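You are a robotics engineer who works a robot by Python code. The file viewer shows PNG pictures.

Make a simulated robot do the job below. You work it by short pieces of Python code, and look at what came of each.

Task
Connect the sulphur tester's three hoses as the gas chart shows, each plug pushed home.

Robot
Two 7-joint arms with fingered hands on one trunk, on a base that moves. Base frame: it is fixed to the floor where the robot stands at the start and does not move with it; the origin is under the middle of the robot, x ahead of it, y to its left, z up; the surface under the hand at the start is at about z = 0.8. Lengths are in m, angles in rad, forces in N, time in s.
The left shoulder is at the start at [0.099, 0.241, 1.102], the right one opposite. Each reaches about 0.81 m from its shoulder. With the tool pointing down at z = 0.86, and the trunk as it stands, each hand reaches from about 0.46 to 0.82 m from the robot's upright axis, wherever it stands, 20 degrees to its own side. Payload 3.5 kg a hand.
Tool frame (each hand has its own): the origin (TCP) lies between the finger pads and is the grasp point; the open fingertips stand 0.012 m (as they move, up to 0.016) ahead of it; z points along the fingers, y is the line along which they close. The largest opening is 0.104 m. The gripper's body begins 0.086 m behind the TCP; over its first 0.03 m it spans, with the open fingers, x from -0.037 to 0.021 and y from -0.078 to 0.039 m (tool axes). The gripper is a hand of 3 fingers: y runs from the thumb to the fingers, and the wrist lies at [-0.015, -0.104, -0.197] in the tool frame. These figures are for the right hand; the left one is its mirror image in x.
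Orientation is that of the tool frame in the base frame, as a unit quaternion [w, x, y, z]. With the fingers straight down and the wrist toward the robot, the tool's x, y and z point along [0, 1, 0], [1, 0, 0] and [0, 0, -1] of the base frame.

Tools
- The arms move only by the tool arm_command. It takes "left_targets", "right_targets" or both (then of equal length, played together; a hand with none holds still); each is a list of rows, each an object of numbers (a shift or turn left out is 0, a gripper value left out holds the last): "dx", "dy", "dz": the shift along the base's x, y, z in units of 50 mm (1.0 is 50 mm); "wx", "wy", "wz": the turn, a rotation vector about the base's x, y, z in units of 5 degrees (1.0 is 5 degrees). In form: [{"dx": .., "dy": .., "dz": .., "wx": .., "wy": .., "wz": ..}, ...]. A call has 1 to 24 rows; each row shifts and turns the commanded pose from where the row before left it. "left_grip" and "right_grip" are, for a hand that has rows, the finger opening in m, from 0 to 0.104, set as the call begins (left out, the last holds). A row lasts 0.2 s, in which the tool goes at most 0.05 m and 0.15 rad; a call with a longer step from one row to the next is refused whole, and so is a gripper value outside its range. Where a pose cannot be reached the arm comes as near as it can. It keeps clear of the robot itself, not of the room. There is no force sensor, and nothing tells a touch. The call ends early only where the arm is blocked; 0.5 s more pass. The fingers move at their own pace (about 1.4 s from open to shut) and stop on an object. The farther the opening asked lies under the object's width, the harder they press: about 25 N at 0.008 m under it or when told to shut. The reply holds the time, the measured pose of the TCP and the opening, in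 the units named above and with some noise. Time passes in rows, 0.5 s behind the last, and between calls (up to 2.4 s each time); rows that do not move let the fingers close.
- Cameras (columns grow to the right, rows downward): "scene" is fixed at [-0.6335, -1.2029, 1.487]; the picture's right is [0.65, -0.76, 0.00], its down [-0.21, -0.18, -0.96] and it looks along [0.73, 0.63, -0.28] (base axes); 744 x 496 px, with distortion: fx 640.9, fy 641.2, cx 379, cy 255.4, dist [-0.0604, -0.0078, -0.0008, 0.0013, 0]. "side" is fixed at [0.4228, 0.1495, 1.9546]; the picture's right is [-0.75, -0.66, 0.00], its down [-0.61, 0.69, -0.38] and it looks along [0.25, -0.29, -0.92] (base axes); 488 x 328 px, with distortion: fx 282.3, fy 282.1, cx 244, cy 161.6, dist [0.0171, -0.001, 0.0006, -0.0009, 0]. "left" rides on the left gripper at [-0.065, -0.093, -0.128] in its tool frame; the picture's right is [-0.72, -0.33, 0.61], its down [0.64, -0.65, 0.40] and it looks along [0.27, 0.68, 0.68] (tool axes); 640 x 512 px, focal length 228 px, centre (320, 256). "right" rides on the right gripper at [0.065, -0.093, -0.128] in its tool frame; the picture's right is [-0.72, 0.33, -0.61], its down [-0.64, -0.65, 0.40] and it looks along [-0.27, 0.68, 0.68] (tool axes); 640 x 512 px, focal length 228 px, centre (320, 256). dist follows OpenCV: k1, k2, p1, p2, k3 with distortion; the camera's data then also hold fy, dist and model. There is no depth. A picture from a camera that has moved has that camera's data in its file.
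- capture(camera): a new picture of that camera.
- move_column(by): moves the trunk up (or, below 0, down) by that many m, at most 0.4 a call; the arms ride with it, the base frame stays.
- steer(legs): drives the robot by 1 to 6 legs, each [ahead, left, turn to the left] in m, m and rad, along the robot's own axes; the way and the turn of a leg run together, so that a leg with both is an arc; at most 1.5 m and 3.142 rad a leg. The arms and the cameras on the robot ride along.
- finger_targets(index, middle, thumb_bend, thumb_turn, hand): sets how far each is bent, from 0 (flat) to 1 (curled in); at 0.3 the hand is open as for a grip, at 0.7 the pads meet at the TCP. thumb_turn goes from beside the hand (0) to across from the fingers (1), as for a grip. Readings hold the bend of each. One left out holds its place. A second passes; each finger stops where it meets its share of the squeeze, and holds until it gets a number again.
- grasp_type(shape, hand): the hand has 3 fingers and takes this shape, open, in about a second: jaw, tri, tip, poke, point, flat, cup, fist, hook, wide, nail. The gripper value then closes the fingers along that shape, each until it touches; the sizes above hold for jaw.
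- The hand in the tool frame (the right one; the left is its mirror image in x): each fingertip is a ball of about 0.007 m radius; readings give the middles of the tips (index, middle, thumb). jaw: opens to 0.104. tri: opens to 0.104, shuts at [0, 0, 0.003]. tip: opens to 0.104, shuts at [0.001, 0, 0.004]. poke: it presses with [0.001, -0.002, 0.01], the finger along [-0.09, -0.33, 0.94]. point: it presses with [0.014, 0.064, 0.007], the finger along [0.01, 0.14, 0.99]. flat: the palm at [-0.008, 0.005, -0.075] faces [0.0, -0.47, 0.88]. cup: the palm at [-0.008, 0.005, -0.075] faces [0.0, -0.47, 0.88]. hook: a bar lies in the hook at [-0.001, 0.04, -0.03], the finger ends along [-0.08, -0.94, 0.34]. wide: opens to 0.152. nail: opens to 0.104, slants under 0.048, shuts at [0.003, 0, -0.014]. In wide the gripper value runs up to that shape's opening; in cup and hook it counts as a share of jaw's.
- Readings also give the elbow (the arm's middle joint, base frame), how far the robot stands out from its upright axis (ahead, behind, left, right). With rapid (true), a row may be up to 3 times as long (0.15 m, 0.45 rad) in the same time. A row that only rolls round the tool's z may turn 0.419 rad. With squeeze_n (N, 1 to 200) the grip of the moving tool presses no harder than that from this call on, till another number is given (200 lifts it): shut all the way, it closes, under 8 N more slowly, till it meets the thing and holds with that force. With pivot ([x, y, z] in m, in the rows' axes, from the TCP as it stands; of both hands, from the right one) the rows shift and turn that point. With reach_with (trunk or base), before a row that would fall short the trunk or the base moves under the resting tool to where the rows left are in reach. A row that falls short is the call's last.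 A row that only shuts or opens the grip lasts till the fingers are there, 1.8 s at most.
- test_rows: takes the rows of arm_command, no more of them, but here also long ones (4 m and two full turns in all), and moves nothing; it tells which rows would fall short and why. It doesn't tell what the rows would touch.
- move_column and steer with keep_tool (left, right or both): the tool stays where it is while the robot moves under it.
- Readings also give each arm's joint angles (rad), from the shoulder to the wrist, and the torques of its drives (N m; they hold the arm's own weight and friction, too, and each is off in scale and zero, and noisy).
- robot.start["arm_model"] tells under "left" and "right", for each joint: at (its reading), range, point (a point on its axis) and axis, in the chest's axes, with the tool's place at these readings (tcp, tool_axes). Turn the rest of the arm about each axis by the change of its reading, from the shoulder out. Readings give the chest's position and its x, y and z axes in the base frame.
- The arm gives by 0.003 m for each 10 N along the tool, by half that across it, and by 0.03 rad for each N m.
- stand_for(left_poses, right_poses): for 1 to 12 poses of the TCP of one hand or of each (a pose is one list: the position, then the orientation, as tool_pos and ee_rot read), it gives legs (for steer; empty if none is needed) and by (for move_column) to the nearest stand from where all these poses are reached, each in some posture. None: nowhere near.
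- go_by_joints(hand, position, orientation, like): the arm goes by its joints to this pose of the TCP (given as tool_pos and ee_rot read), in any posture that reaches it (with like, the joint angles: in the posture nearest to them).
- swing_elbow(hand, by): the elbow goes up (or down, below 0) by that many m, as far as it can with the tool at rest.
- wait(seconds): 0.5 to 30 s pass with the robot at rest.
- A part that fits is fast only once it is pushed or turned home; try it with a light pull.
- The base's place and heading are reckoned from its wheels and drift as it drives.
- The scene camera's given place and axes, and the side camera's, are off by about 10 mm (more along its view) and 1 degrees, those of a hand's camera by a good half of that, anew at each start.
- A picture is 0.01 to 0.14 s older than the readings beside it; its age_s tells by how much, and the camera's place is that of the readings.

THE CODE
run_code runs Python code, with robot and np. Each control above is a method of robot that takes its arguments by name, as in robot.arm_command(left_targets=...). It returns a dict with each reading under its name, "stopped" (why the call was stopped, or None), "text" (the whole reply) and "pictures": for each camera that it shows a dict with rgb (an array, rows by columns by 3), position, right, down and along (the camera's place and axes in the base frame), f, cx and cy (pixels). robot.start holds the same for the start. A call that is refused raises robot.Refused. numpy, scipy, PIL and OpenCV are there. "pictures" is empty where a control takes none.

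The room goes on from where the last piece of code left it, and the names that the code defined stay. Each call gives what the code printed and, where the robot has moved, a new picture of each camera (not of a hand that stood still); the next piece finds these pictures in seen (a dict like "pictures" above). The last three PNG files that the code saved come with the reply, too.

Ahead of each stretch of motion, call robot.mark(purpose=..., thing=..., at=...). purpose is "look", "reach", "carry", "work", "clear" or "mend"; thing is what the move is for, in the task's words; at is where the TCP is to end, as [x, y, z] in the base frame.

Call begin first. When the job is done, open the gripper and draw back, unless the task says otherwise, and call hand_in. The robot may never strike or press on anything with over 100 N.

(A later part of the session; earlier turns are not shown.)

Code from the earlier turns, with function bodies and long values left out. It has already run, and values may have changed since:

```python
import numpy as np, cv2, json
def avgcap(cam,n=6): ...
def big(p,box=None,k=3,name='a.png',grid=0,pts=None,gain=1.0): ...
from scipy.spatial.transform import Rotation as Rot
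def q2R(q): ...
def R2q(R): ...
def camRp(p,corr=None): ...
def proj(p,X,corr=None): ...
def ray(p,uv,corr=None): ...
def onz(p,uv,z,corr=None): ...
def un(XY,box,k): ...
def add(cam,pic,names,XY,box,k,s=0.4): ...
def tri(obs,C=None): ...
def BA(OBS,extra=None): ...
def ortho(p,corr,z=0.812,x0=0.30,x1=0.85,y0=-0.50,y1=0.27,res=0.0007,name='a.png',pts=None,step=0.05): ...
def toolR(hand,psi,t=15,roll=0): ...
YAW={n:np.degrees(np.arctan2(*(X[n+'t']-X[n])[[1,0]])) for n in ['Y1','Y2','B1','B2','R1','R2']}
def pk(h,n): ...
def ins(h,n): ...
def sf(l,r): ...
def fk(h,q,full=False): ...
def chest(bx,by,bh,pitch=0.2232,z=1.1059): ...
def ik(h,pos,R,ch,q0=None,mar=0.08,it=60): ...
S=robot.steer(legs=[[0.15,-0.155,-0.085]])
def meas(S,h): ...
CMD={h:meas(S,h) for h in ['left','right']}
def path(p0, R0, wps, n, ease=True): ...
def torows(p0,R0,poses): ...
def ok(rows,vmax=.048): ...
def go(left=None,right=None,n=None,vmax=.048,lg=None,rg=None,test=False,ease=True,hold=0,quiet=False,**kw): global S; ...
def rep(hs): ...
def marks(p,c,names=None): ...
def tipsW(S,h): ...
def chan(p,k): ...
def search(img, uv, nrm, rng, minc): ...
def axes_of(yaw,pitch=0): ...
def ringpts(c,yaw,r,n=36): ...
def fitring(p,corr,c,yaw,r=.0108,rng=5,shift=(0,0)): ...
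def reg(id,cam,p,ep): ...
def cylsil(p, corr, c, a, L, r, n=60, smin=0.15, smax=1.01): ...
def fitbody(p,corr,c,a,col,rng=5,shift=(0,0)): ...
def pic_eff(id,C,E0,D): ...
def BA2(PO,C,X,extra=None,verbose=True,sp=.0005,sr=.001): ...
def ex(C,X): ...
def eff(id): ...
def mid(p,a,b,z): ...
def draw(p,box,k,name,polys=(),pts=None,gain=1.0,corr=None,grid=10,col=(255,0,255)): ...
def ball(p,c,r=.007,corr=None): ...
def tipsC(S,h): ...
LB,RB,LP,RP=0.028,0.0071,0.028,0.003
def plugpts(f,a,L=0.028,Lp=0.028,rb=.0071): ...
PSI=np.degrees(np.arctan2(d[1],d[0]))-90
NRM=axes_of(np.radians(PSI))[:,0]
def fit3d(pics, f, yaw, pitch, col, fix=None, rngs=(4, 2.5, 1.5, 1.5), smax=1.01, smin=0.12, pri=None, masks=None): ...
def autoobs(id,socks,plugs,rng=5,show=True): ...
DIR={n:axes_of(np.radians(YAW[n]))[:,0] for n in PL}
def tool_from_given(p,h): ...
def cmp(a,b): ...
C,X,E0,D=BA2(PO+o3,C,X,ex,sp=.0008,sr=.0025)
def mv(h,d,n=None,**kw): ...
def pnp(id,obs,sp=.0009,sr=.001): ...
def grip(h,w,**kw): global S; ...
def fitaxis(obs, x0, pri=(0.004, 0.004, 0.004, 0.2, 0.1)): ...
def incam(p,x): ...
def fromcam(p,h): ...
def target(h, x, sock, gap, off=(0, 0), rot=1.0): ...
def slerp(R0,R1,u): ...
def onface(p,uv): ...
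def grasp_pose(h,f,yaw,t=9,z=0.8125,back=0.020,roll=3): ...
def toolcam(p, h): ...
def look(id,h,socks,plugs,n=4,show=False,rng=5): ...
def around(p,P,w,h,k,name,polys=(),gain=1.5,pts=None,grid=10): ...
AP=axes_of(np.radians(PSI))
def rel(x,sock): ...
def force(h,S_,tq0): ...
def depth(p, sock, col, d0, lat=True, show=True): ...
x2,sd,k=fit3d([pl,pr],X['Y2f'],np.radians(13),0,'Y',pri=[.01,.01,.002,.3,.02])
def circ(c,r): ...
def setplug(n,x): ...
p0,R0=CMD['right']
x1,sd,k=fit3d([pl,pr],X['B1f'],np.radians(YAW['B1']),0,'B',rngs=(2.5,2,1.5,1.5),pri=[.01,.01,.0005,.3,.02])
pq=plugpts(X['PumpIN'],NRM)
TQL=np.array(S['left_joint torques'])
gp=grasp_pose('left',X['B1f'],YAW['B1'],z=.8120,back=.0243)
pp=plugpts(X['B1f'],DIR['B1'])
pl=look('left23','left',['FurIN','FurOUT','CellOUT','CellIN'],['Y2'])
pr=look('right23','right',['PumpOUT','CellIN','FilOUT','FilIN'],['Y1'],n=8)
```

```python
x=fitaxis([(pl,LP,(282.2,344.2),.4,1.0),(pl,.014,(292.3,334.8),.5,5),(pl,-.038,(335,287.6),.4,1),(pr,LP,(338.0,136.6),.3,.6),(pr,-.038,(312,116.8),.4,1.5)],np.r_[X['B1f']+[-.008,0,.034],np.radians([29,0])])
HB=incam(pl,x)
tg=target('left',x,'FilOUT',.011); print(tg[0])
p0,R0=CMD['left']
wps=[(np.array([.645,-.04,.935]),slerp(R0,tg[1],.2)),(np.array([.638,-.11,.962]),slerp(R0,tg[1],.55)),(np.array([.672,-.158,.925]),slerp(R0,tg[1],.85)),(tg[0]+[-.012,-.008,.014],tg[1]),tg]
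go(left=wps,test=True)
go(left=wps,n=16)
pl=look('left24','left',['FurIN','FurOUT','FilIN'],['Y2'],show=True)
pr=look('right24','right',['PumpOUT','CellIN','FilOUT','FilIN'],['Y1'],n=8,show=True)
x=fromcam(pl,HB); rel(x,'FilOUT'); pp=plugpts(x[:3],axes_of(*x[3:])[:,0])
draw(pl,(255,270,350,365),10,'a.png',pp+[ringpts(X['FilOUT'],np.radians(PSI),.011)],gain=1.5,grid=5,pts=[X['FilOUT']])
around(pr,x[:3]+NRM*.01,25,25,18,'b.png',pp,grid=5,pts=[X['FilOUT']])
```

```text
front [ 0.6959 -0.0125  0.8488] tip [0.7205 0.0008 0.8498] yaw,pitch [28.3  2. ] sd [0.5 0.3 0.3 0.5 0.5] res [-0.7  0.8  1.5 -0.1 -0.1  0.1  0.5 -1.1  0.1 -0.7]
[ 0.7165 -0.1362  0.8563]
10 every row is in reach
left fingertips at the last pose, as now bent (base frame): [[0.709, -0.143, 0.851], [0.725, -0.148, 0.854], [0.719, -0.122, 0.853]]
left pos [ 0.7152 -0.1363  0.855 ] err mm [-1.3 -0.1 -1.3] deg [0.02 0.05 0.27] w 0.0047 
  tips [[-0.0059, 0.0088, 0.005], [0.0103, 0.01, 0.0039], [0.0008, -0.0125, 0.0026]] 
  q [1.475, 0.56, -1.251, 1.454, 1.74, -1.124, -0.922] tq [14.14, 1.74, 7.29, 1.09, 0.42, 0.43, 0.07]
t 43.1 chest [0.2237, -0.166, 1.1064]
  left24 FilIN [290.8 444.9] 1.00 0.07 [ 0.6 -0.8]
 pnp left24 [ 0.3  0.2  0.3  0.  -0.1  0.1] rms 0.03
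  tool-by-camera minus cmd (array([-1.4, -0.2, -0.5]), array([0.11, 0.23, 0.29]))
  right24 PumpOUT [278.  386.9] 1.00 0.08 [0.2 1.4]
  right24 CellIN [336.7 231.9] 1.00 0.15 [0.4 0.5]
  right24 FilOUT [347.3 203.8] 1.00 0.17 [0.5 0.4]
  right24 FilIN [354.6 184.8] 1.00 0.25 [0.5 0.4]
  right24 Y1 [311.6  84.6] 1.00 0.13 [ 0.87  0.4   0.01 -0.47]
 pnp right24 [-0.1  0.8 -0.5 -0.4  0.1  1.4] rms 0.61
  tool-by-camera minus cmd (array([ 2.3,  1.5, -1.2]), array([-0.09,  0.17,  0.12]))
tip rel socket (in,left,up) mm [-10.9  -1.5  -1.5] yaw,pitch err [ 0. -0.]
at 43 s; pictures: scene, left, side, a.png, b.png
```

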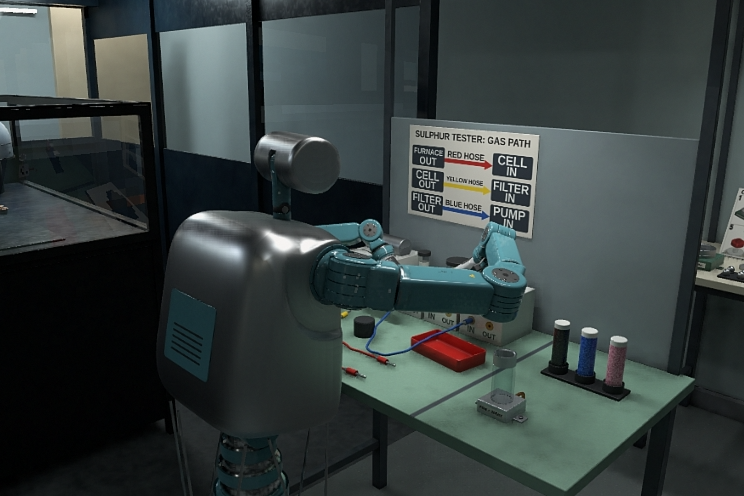

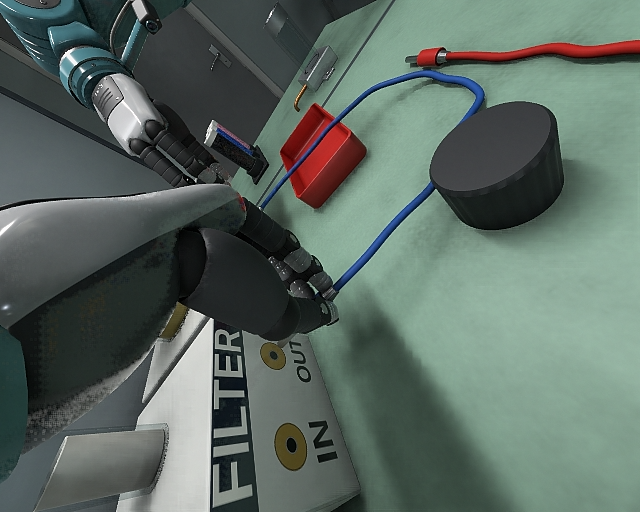

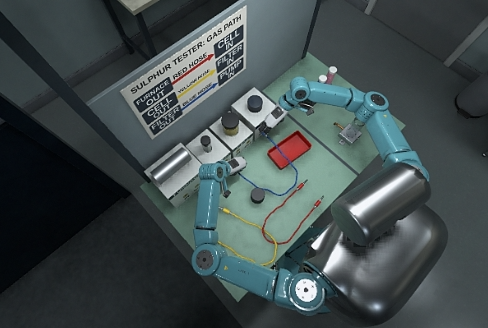

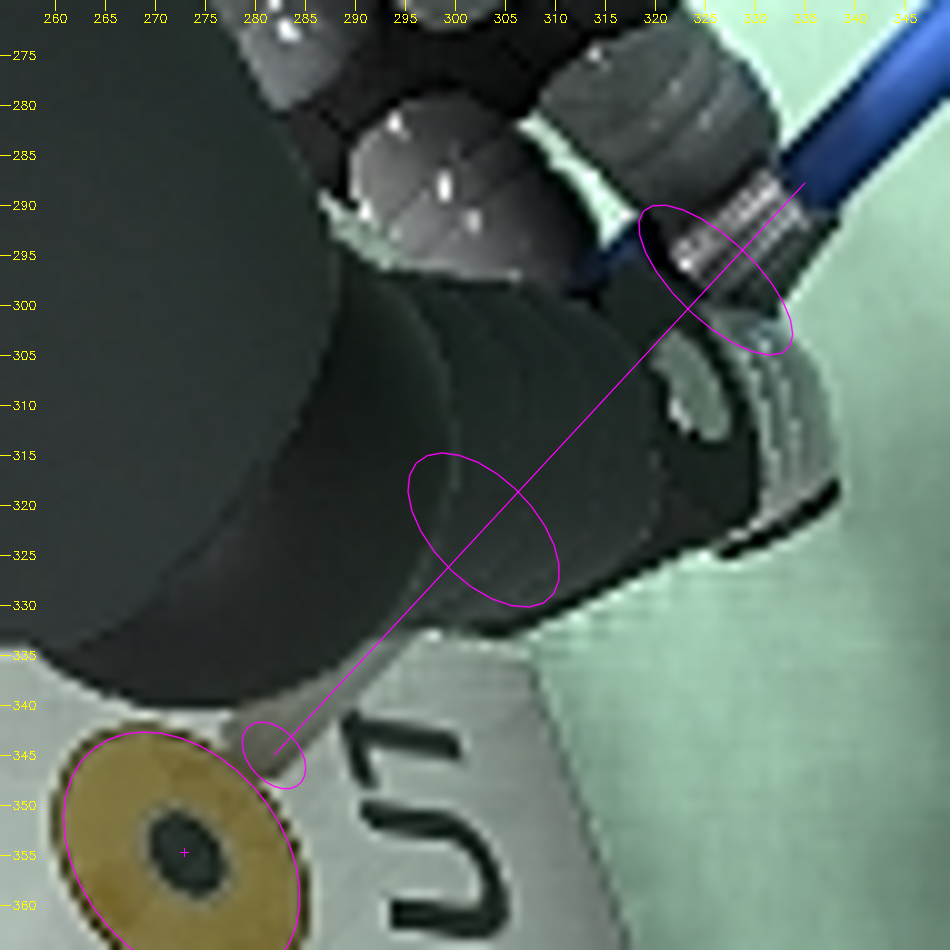

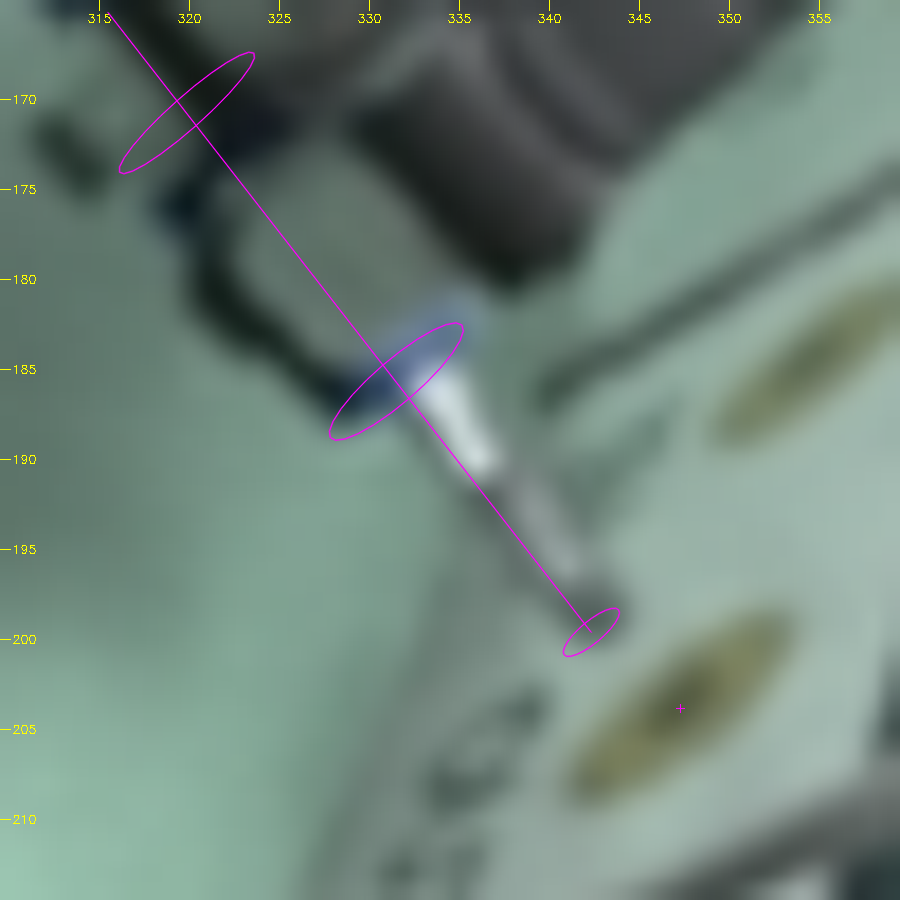

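```python
D.pop('left24'); pl=pnp('left24',autoobs('left24',['FilIN','FilOUT'],[]))
x=fitaxis([(pl,LP,(279.9,343.9),.3,.6),(pl,-.038,(335,288),.4,1),(pr,LP,(343.0,199.4),.3,.5),(pr,0,(332.1,185.3),.3,.6)],fromcam(pl,HB)); rel(x,'FilOUT'); HB=incam(pl,x)
tg=target('left',x,'FilOUT',.002,rot=.8)
robot.mark(purpose='work',thing='blue hose plug into FILTER OUT',at=[float(v) for v in tg[0]+NRM*.031])
TQL=np.array(S['left_joint torques'])
go(left=[tg],n=2); TQL=(TQL+np.array(S['left_joint torques']))/2
pl=look('left25','left',['FilIN','FilOUT'],[],show=True)
pr=look('right25','right',['PumpOUT','CellIN','FilIN'],['Y1'],n=8)
x=fromcam(pl,HB); rel(x,'FilOUT'); pp=plugpts(x[:3],axes_of(*x[3:])[:,0])
draw(pl,(255,320,310,370),16,'a.png',pp[2:3]+[ringpts(X['FilOUT'],np.radians(PSI),.011)],gain=1.5,grid=5,pts=[X['FilOUT']])
around(pr,x[:3]+NRM*.02,18,18,24,'b.png',pp,grid=5,pts=[X['FilOUT']])
```

```text
left24 FilIN [290.8 444.9] 1.00 0.07 [ 0.6 -0.8]
  left24 FilOUT [272.9 355.1] 1.00 0.07 [ 0.5 -0.1]
 pnp left24 [-0.3  0.5  0.8  0.2 -0.1 -0.2] rms 0.32
front [ 0.7409 -0.1372  0.856 ] tip [ 0.7687 -0.1403  0.8565] yaw,pitch [-6.3  1. ] sd [0.4 0.3 0.3 0.7 0.8] res [-0.  -0.1  0.   0.5 -0.2 -0.2  0.3 -0.2]
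tip rel socket (in,left,up) mm [-11.2  -2.4   0.3] yaw,pitch err [-1.2  1. ]
left pos [ 0.7255 -0.1351  0.856 ] err mm [-0.3  0.4 -0.8] deg [ 0.08 -0.07 -0.09] w 0.0047 
  tips [[-0.0059, 0.0088, 0.005], [0.0103, 0.01, 0.0039], [0.0008, -0.0125, 0.0026]] 
  q [1.482, 0.536, -1.244, 1.393, 1.754, -1.145, -0.944] tq [14.31, 0.46, 7.36, 0.8, 0.53, 0.27, -0.02]
t 43.8 chest [0.2237, -0.166, 1.1064]
  left25 FilIN [298.7 432.5] 1.00 0.05 [-1.3  0.1]
  left25 FilOUT [279.3 345. ] 0.64 0.10 [-0.8  0.7]
 pnp left25 [-0.8  0.4 -0.1  0.   0.1 -0.1] rms 0.5
  tool-by-camera minus cmd (array([-0.9,  0.1, -0.4]), array([ 0.14, -0.01, -0.05]))
 pnp right25 [-0.2  0.8 -0.5 -0.4  0.1  1.4] rms 0.6
  tool-by-camera minus cmd (array([ 2.2,  1.6, -1. ]), array([-0.1 ,  0.15,  0.14]))
tip rel socket (in,left,up) mm [-0.8 -0.1 -0.2] yaw,pitch err [-0.5  0.4]
at 44 s; pictures: scene, left, side, a.png, b.png
```

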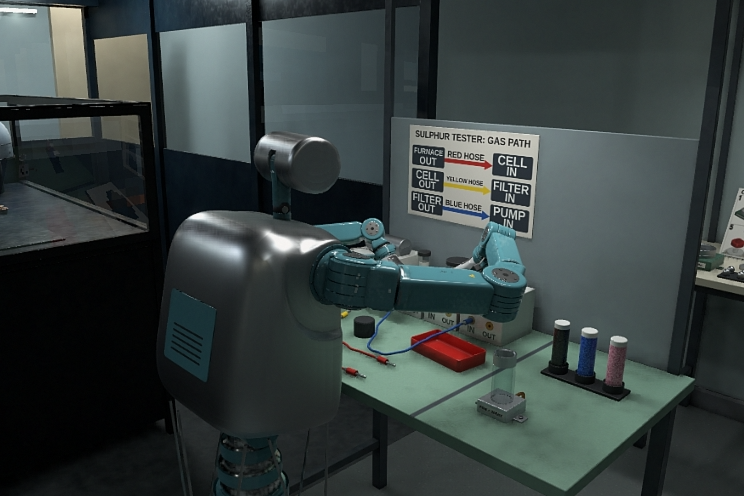

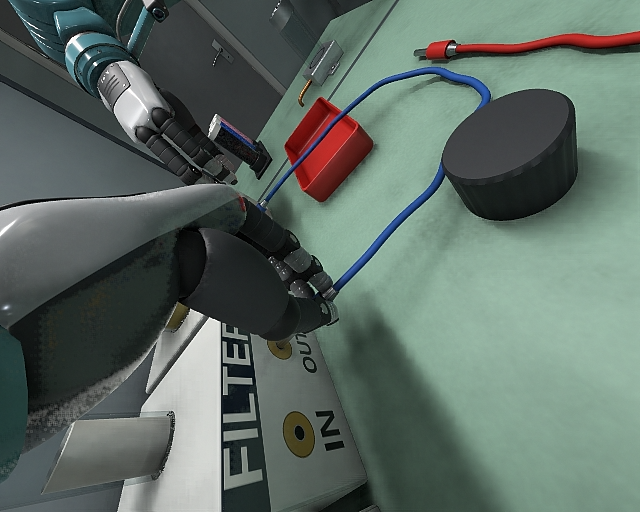

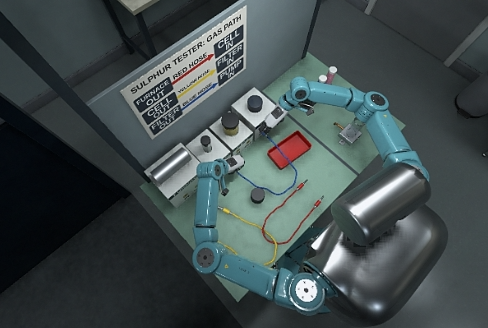

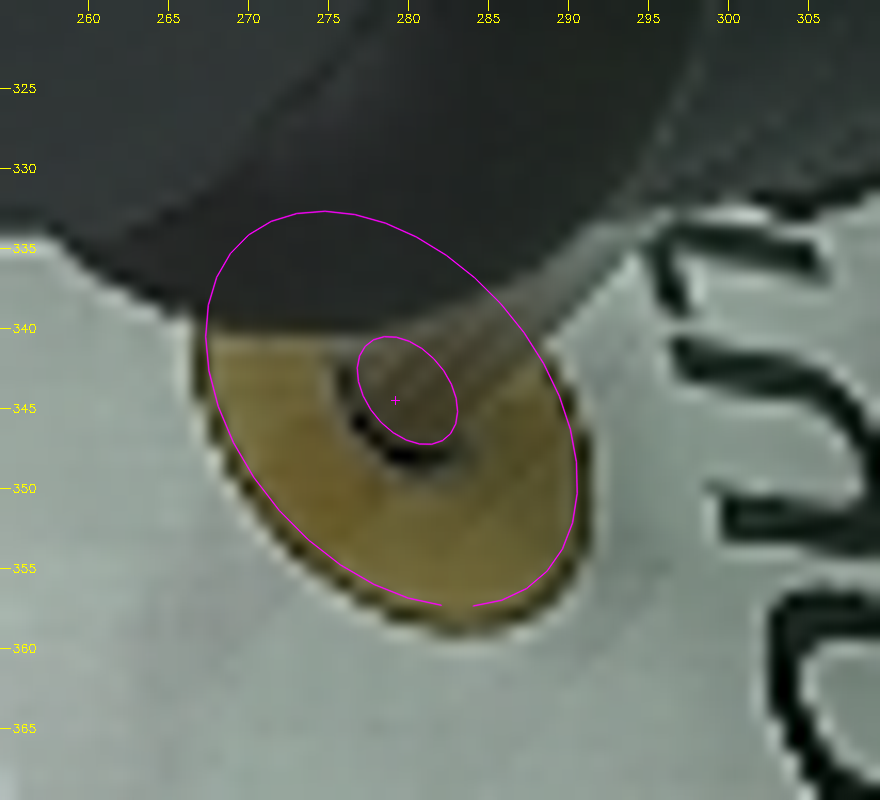

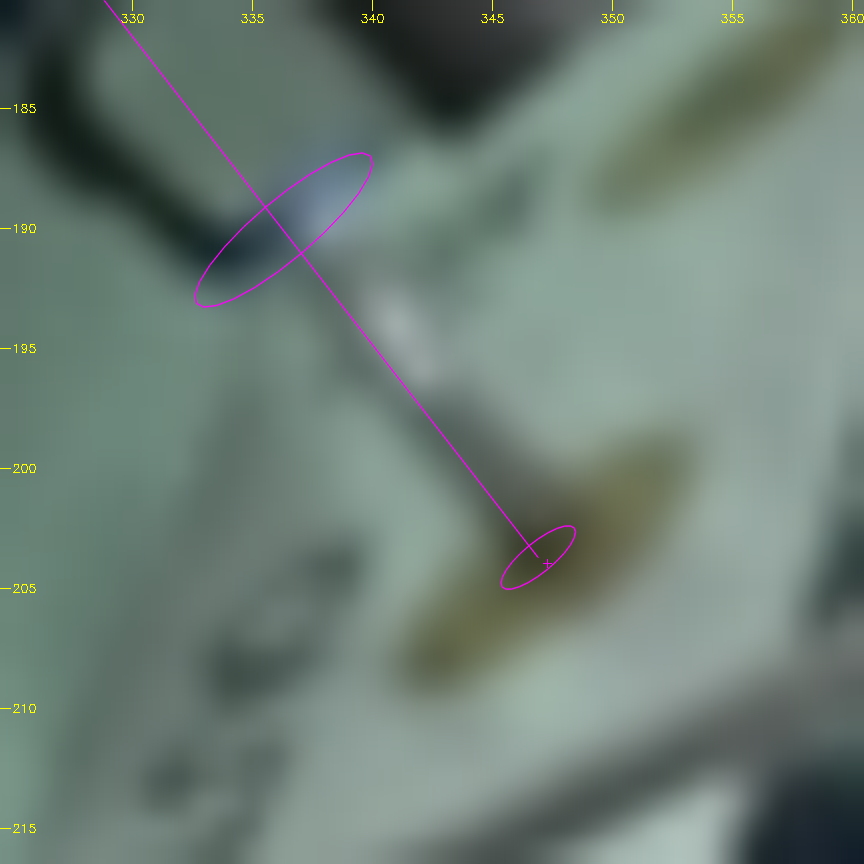

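```python
def other(h): return 'right' if h=='left' else 'left'
def pushcheck(h,sock,col,d0,id,socks,osocks,oplugs=(),tq=None):
    force(h,S,tq)
    p=look(h+id,h,socks,[]); q=look(other(h)+id,other(h),osocks,list(oplugs),n=6)
    x=fromcam(p,HB); rel(x,sock); d=depth(p,sock,col,d0); pp=plugpts(X[sock]+NRM*(d+.0008-LP),NRM)
    draw(p,(275,262,365,352),10,'a.png',pp,gain=2)
    around(q,X[sock]-NRM*.02,26,26,17,'b.png',pp,pts=[X[sock]])
    return p,q
mv('left',NRM*.016+[0,0,-.0006],3); force('left',S,TQL)
mv('left',NRM*.012+[0,0,-.002],3,squeeze_n=13)
pl,pr=pushcheck('left','FilOUT','B',.021,'26',['FilIN'],['PumpOUT','CellIN','FilIN'],['Y1'],TQL)
```

```text
left pos [ 0.7378 -0.1366  0.8559] err mm [-3.9  0.3 -0.3] deg [ 0.22  0.26 -0.21] w 0.0046 
  tips [[-0.0058, 0.0092, 0.0051], [0.0103, 0.01, 0.0039], [-0.0005, -0.0131, 0.0015]] 
  q [1.491, 0.49, -1.234, 1.295, 1.768, -1.171, -0.998] tq [16.24, 1.86, 8.09, -0.78, -0.49, 1.48, -0.29]
t 44.8 chest [0.2238, -0.1658, 1.1066]
 force on world (in,left,up) N [ 6.9 -0.  -0.2]
left pos [ 0.7448 -0.139   0.8555] err mm [-8.9 -1.   1.3] deg [ 0.16  0.58 -0.81] w 0.0047 
  tips [[-0.0073, 0.0082, 0.0054], [0.0109, 0.0095, 0.004], [-0.0018, -0.0132, 0.0026]] 
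  q [1.496, 0.457, -1.227, 1.223, 1.78, -1.194, -1.04] tq [17.79, 2.71, 8.54, -2.91, -2.12, 3.55, -0.76]
t 45.7 chest [0.2218, -0.1647, 1.1058]
 force on world (in,left,up) N [18.6 -1.8 -3.6]
 pnp left26 [ 0.3  0.8 -0.   0.1 -0.   0.1] rms 0.04
  tool-by-camera minus cmd (array([-9. , -0.4,  2.3]), array([ 0.2 ,  0.64, -0.75]))
 pnp right26 [ 0.7  0.2 -0.4 -1.3 -0.1  2.3] rms 0.99
  tool-by-camera minus cmd (array([0.4, 1.9, 0.2]), array([-0.08,  0.03,  0.12]))
tip rel socket (in,left,up) mm [19.2 -2.1 -0.7] yaw,pitch err [-1.2 -0.2]
 depth mm 14.4 lat 0.5 score 37.3
at 46 s; pictures: scene, left, side, a.png, b.png
```

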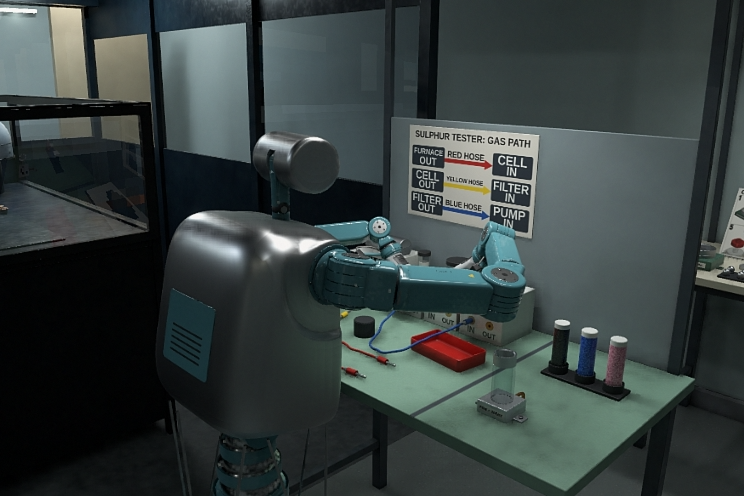

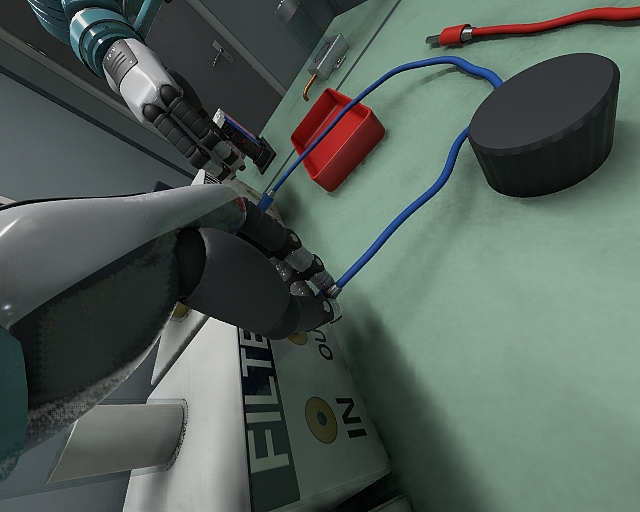

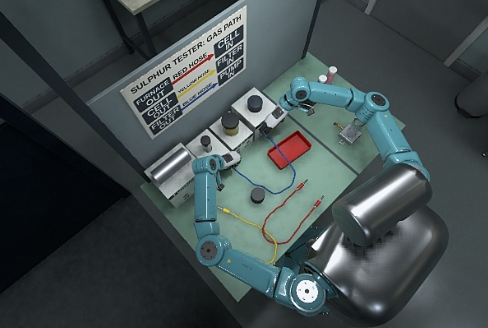

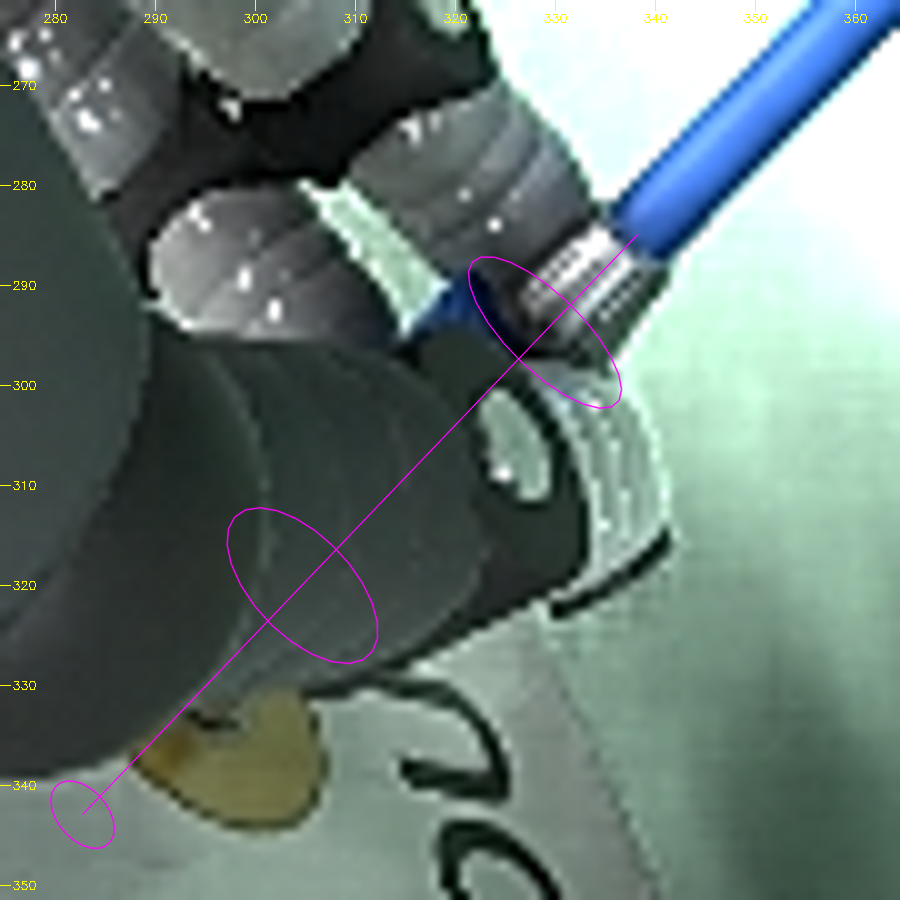

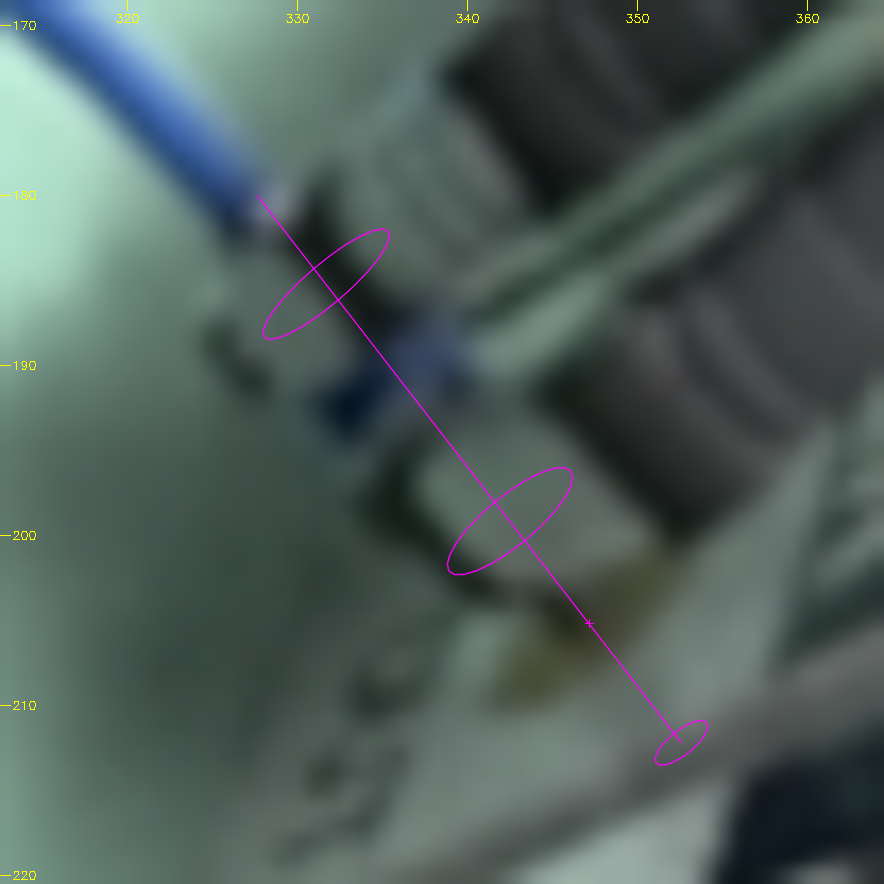

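```python
p0,R0=CMD['left']
go(left=[(p0+NRM*.006+AP[:,1]*.0012+[0,0,.0012],Rot.from_rotvec(np.radians([0,-.3,.8])).as_matrix()@R0)],n=3)
pl,pr=pushcheck('left','FilOUT','B',.022,'27',['FilIN'],['PumpOUT','CellIN','FilIN'],['Y1'],TQL)
```

```text
left pos [ 0.7543 -0.1379  0.8568] err mm [-5.5 -0.6  1.4] deg [ 0.1   0.8  -0.68] w 0.0043 
  tips [[-0.0073, 0.0082, 0.0054], [0.0124, 0.0105, 0.004], [-0.0018, -0.0132, 0.0026]] 
  q [1.503, 0.443, -1.222, 1.187, 1.78, -1.197, -1.051] tq [16.24, 2.85, 7.8, -1.78, -1.58, 2.64, -0.49]
t 46.8 chest [0.2218, -0.1661, 1.1059]
 force on world (in,left,up) N [13.6 -0.8 -3.5]
 pnp left27 [ 0.  -0.1  0.1 -0.  -0.  -0. ] rms 0.01
  tool-by-camera minus cmd (array([-6.8, -0.9,  2. ]), array([ 0.09,  0.78, -0.67]))
 pnp right27 [ 0.4  1.7 -0.4 -0.   0.   1. ] rms 0.62
  tool-by-camera minus cmd (array([ 1. ,  1.6, -0.1]), array([-0.1 ,  0.01,  0.13]))
tip rel socket (in,left,up) mm [27.4 -0.3  0.4] yaw,pitch err [-0.4 -0. ]
 depth mm 23.2 lat 0.0 score 34.2
at 47 s; pictures: scene, left, side, a.png, b.png
```

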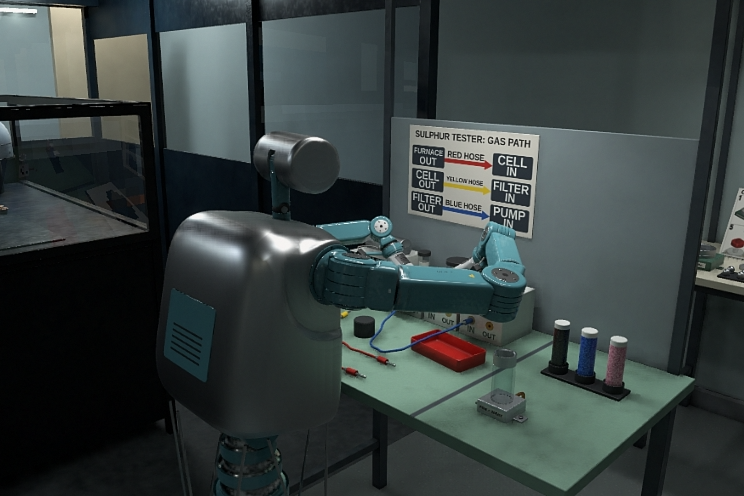

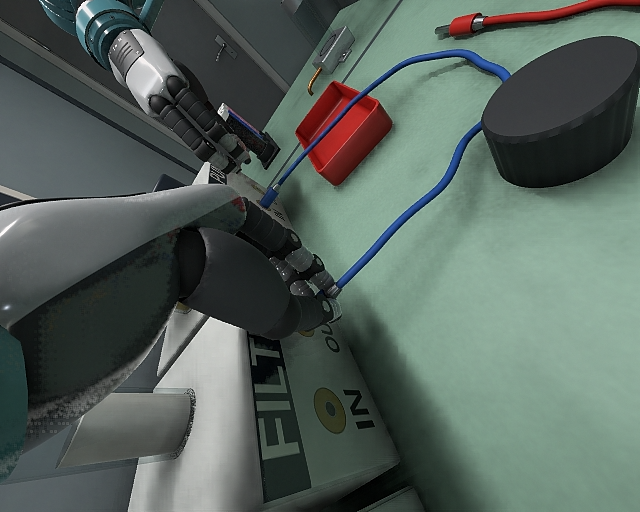

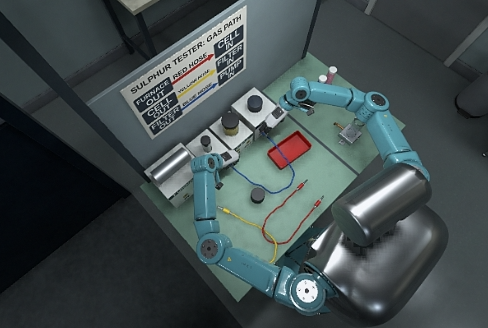

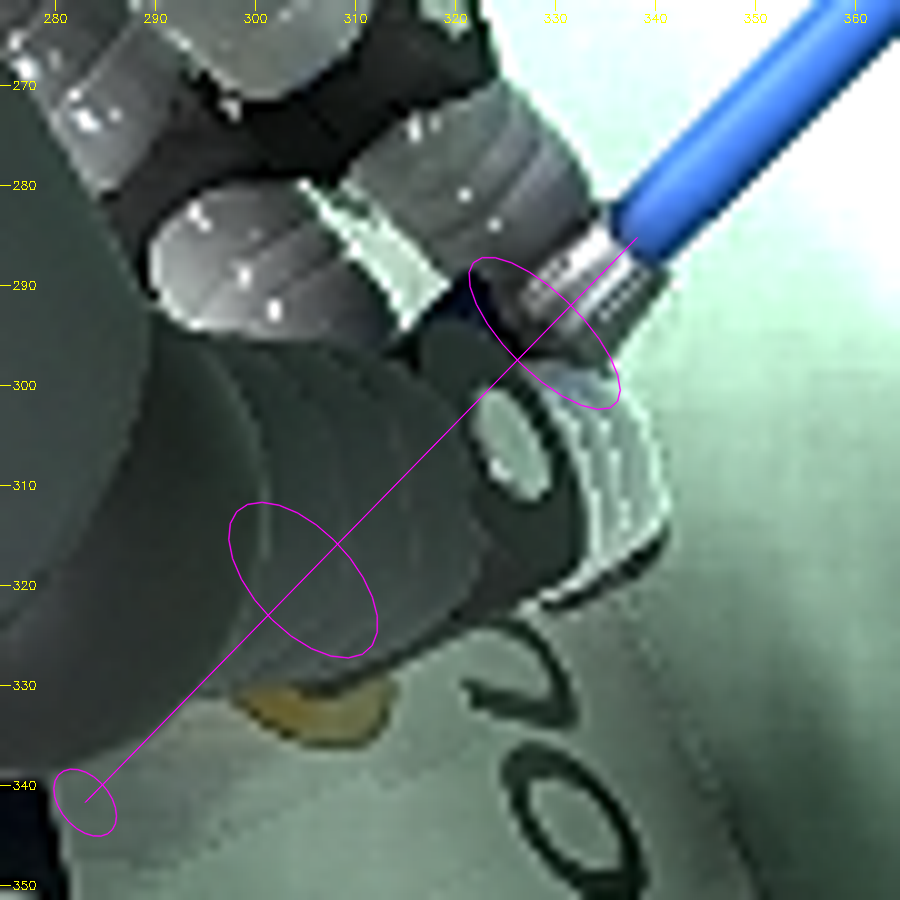

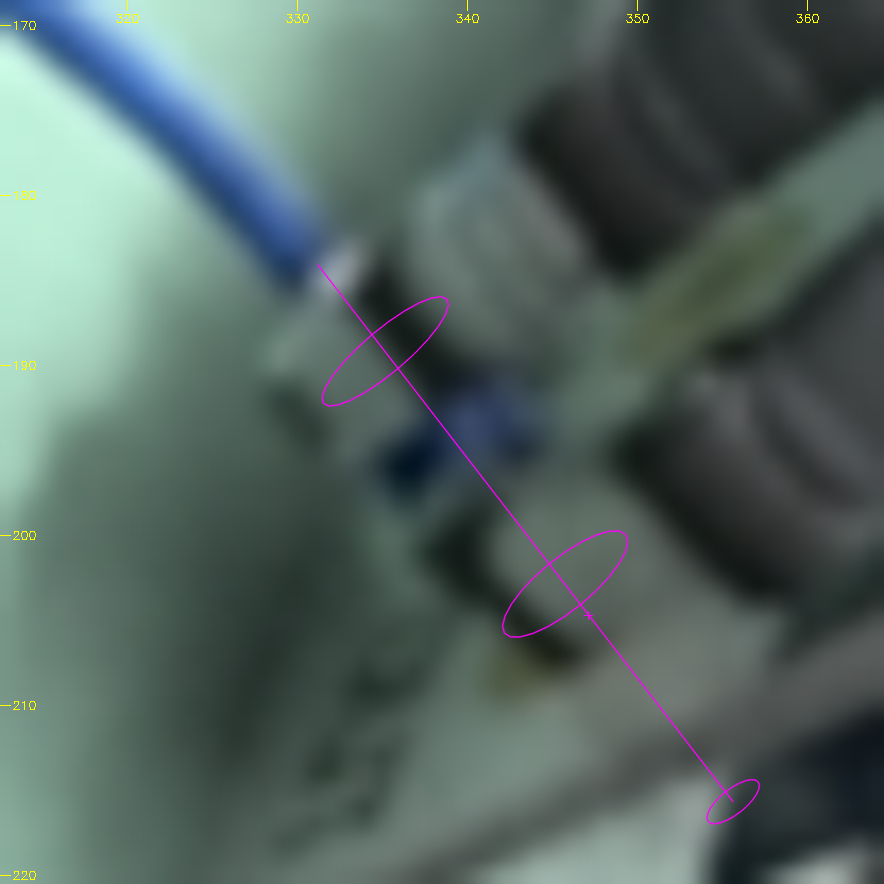

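```python
mv('left',NRM*.009+[0,0.0003,.0003],3)
pl,pr=pushcheck('left','FilOUT','B',.026,'28',['FilIN'],['PumpOUT','CellIN'],['Y1'],TQL)
```

```text
left pos [ 0.759  -0.1386  0.8563] err mm [-9.7 -0.8  0.6] deg [ 0.    0.92 -0.8 ] w 0.005 
  tips [[-0.0077, 0.0092, 0.006], [0.0124, 0.0105, 0.004], [-0.0029, -0.0124, 0.0025]] 
  q [1.506, 0.421, -1.216, 1.136, 1.787, -1.211, -1.08] tq [19.03, 3.96, 9.17, -3.94, -2.64, 4.34, -0.85]
t 47.8 chest [0.2219, -0.1671, 1.1058]
 force on world (in,left,up) N [22.8 -0.4 -3. ]
 pnp left28 [ 0.3  0.4  0.   0.1 -0.   0.1] rms 0.03
  tool-by-camera minus cmd (array([-10.6,  -0.9,   1.2]), array([ 0.03,  0.9 , -0.91]))
 pnp right28 [ 0.7  1.6 -0.5 -0.3 -0.2  0.5] rms 0.59
  tool-by-camera minus cmd (array([0.3, 1.7, 0.3]), array([-0.09, -0.01,  0.17]))
tip rel socket (in,left,up) mm [32.6 -0.6 -0.2] yaw,pitch err [-0.6 -0.2]
 depth mm 27.4 lat 0.5 score 34.7
at 48 s; pictures: scene, left, side, a.png, b.png
```

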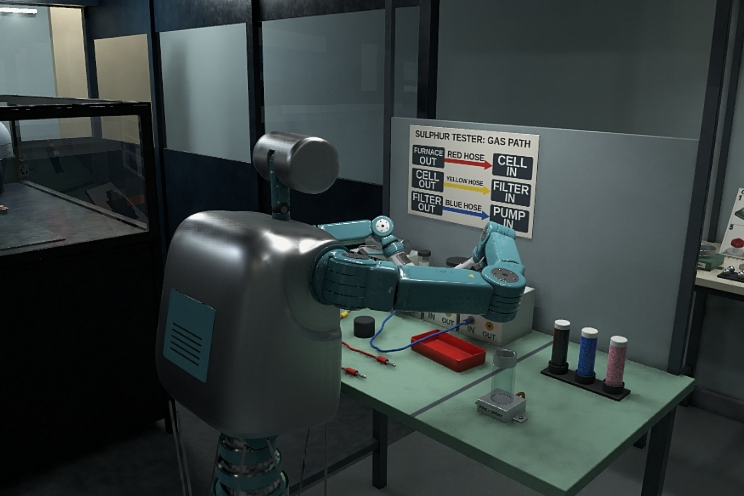

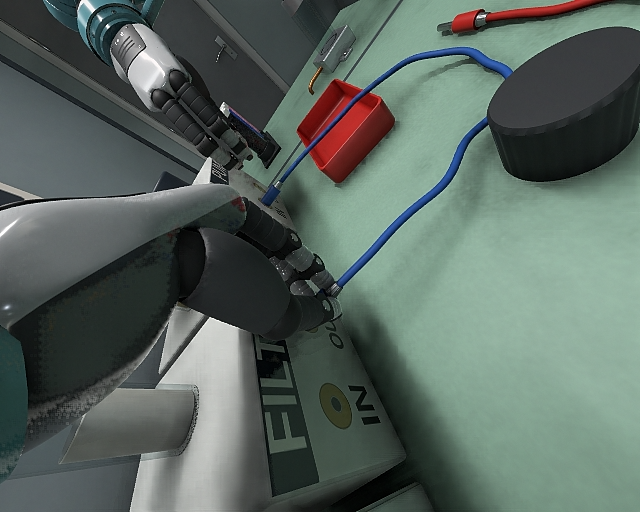

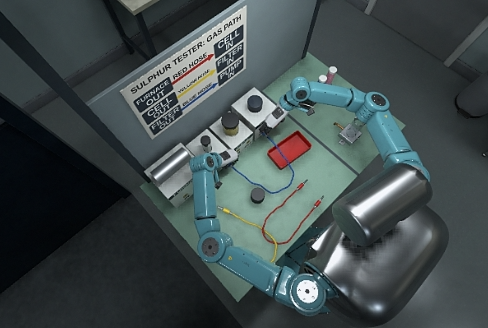

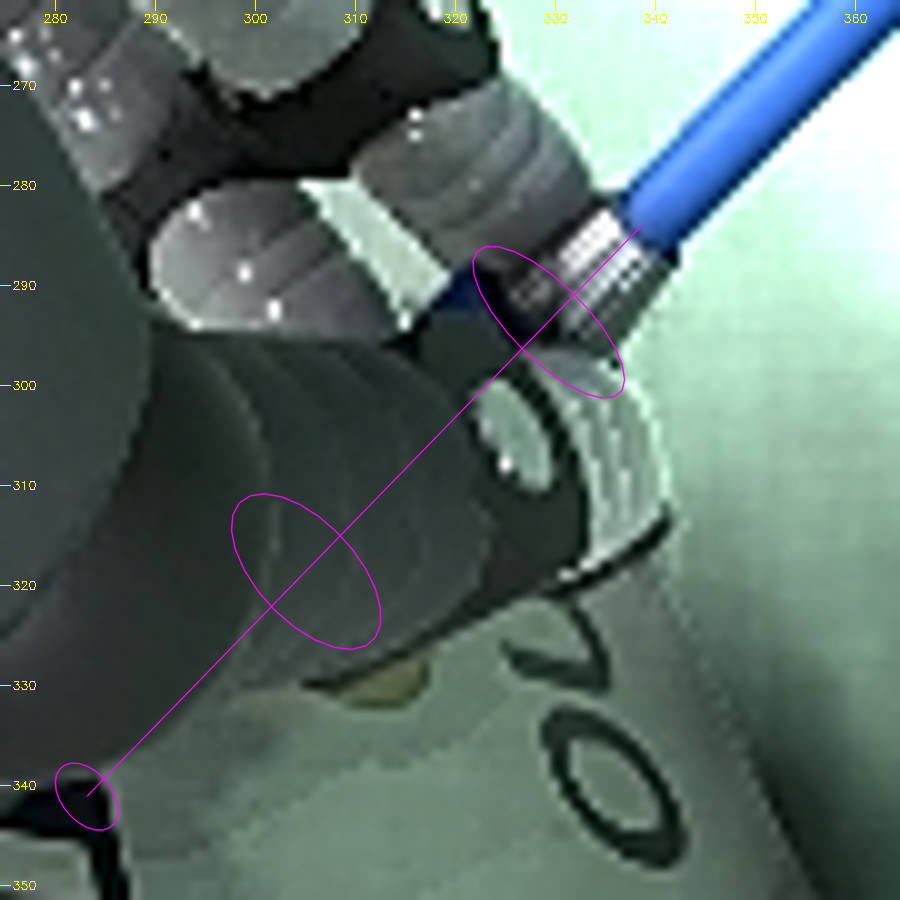

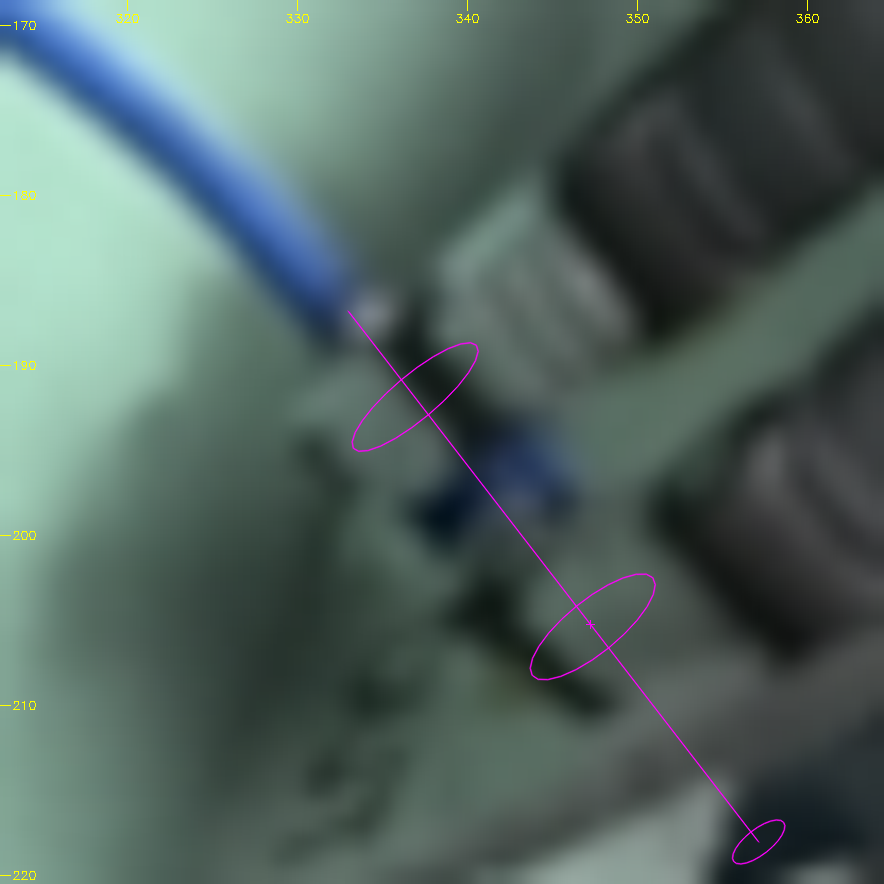

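```python
robot.mark(purpose='work',thing='light pull on the blue plug in FILTER OUT',at=[float(v) for v in CMD['left'][0]-NRM*.0155])
mv('left',-NRM*.0155+[0,0,.0005],3)
pl,pr=pushcheck('left','FilOUT','B',.026,'29',['FilIN'],['PumpOUT','CellIN'],['Y1'],TQL)
big(pr,(100,0,420,260),3.5,'c.png',20)
```

```text
left pos [ 0.7542 -0.1386  0.8577] err mm [ 0.9 -2.2  1.5] deg [-0.22 -0.19 -0.2 ] w 0.0048 
  tips [[-0.0053, 0.0075, 0.0054], [0.0124, 0.0105, 0.004], [0.0007, -0.0124, 0.0033]] 
  q [1.494, 0.461, -1.215, 1.223, 1.761, -1.178, -1.031] tq [13.14, 1.51, 5.85, 1.51, 0.86, -0.58, 0.2]
t 48.8 chest [0.224, -0.1659, 1.1067]
 force on world (in,left,up) N [-4.4  1.3 -0.7]
 pnp left29 [ 0.7  0.4  0.4  0.  -0.1  0.1] rms 0.05
  tool-by-camera minus cmd (array([ 0.4, -0.7,  1.5]), array([-0.04,  0.04, -0.14]))
 pnp right29 [ 0.4  0.9 -1.1 -0.5  0.2  1.3] rms 0.75
  tool-by-camera minus cmd (array([ 2.3,  1.4, -0.9]), array([-0.09,  0.14,  0.1 ]))
tip rel socket (in,left,up) mm [28.1  1.4  1.3] yaw,pitch err [0.2 0.7]
 depth mm 27.2 lat 0.5 score 20.0
at 49 s; pictures: scene, left, side, a.png, b.png, c.png
```

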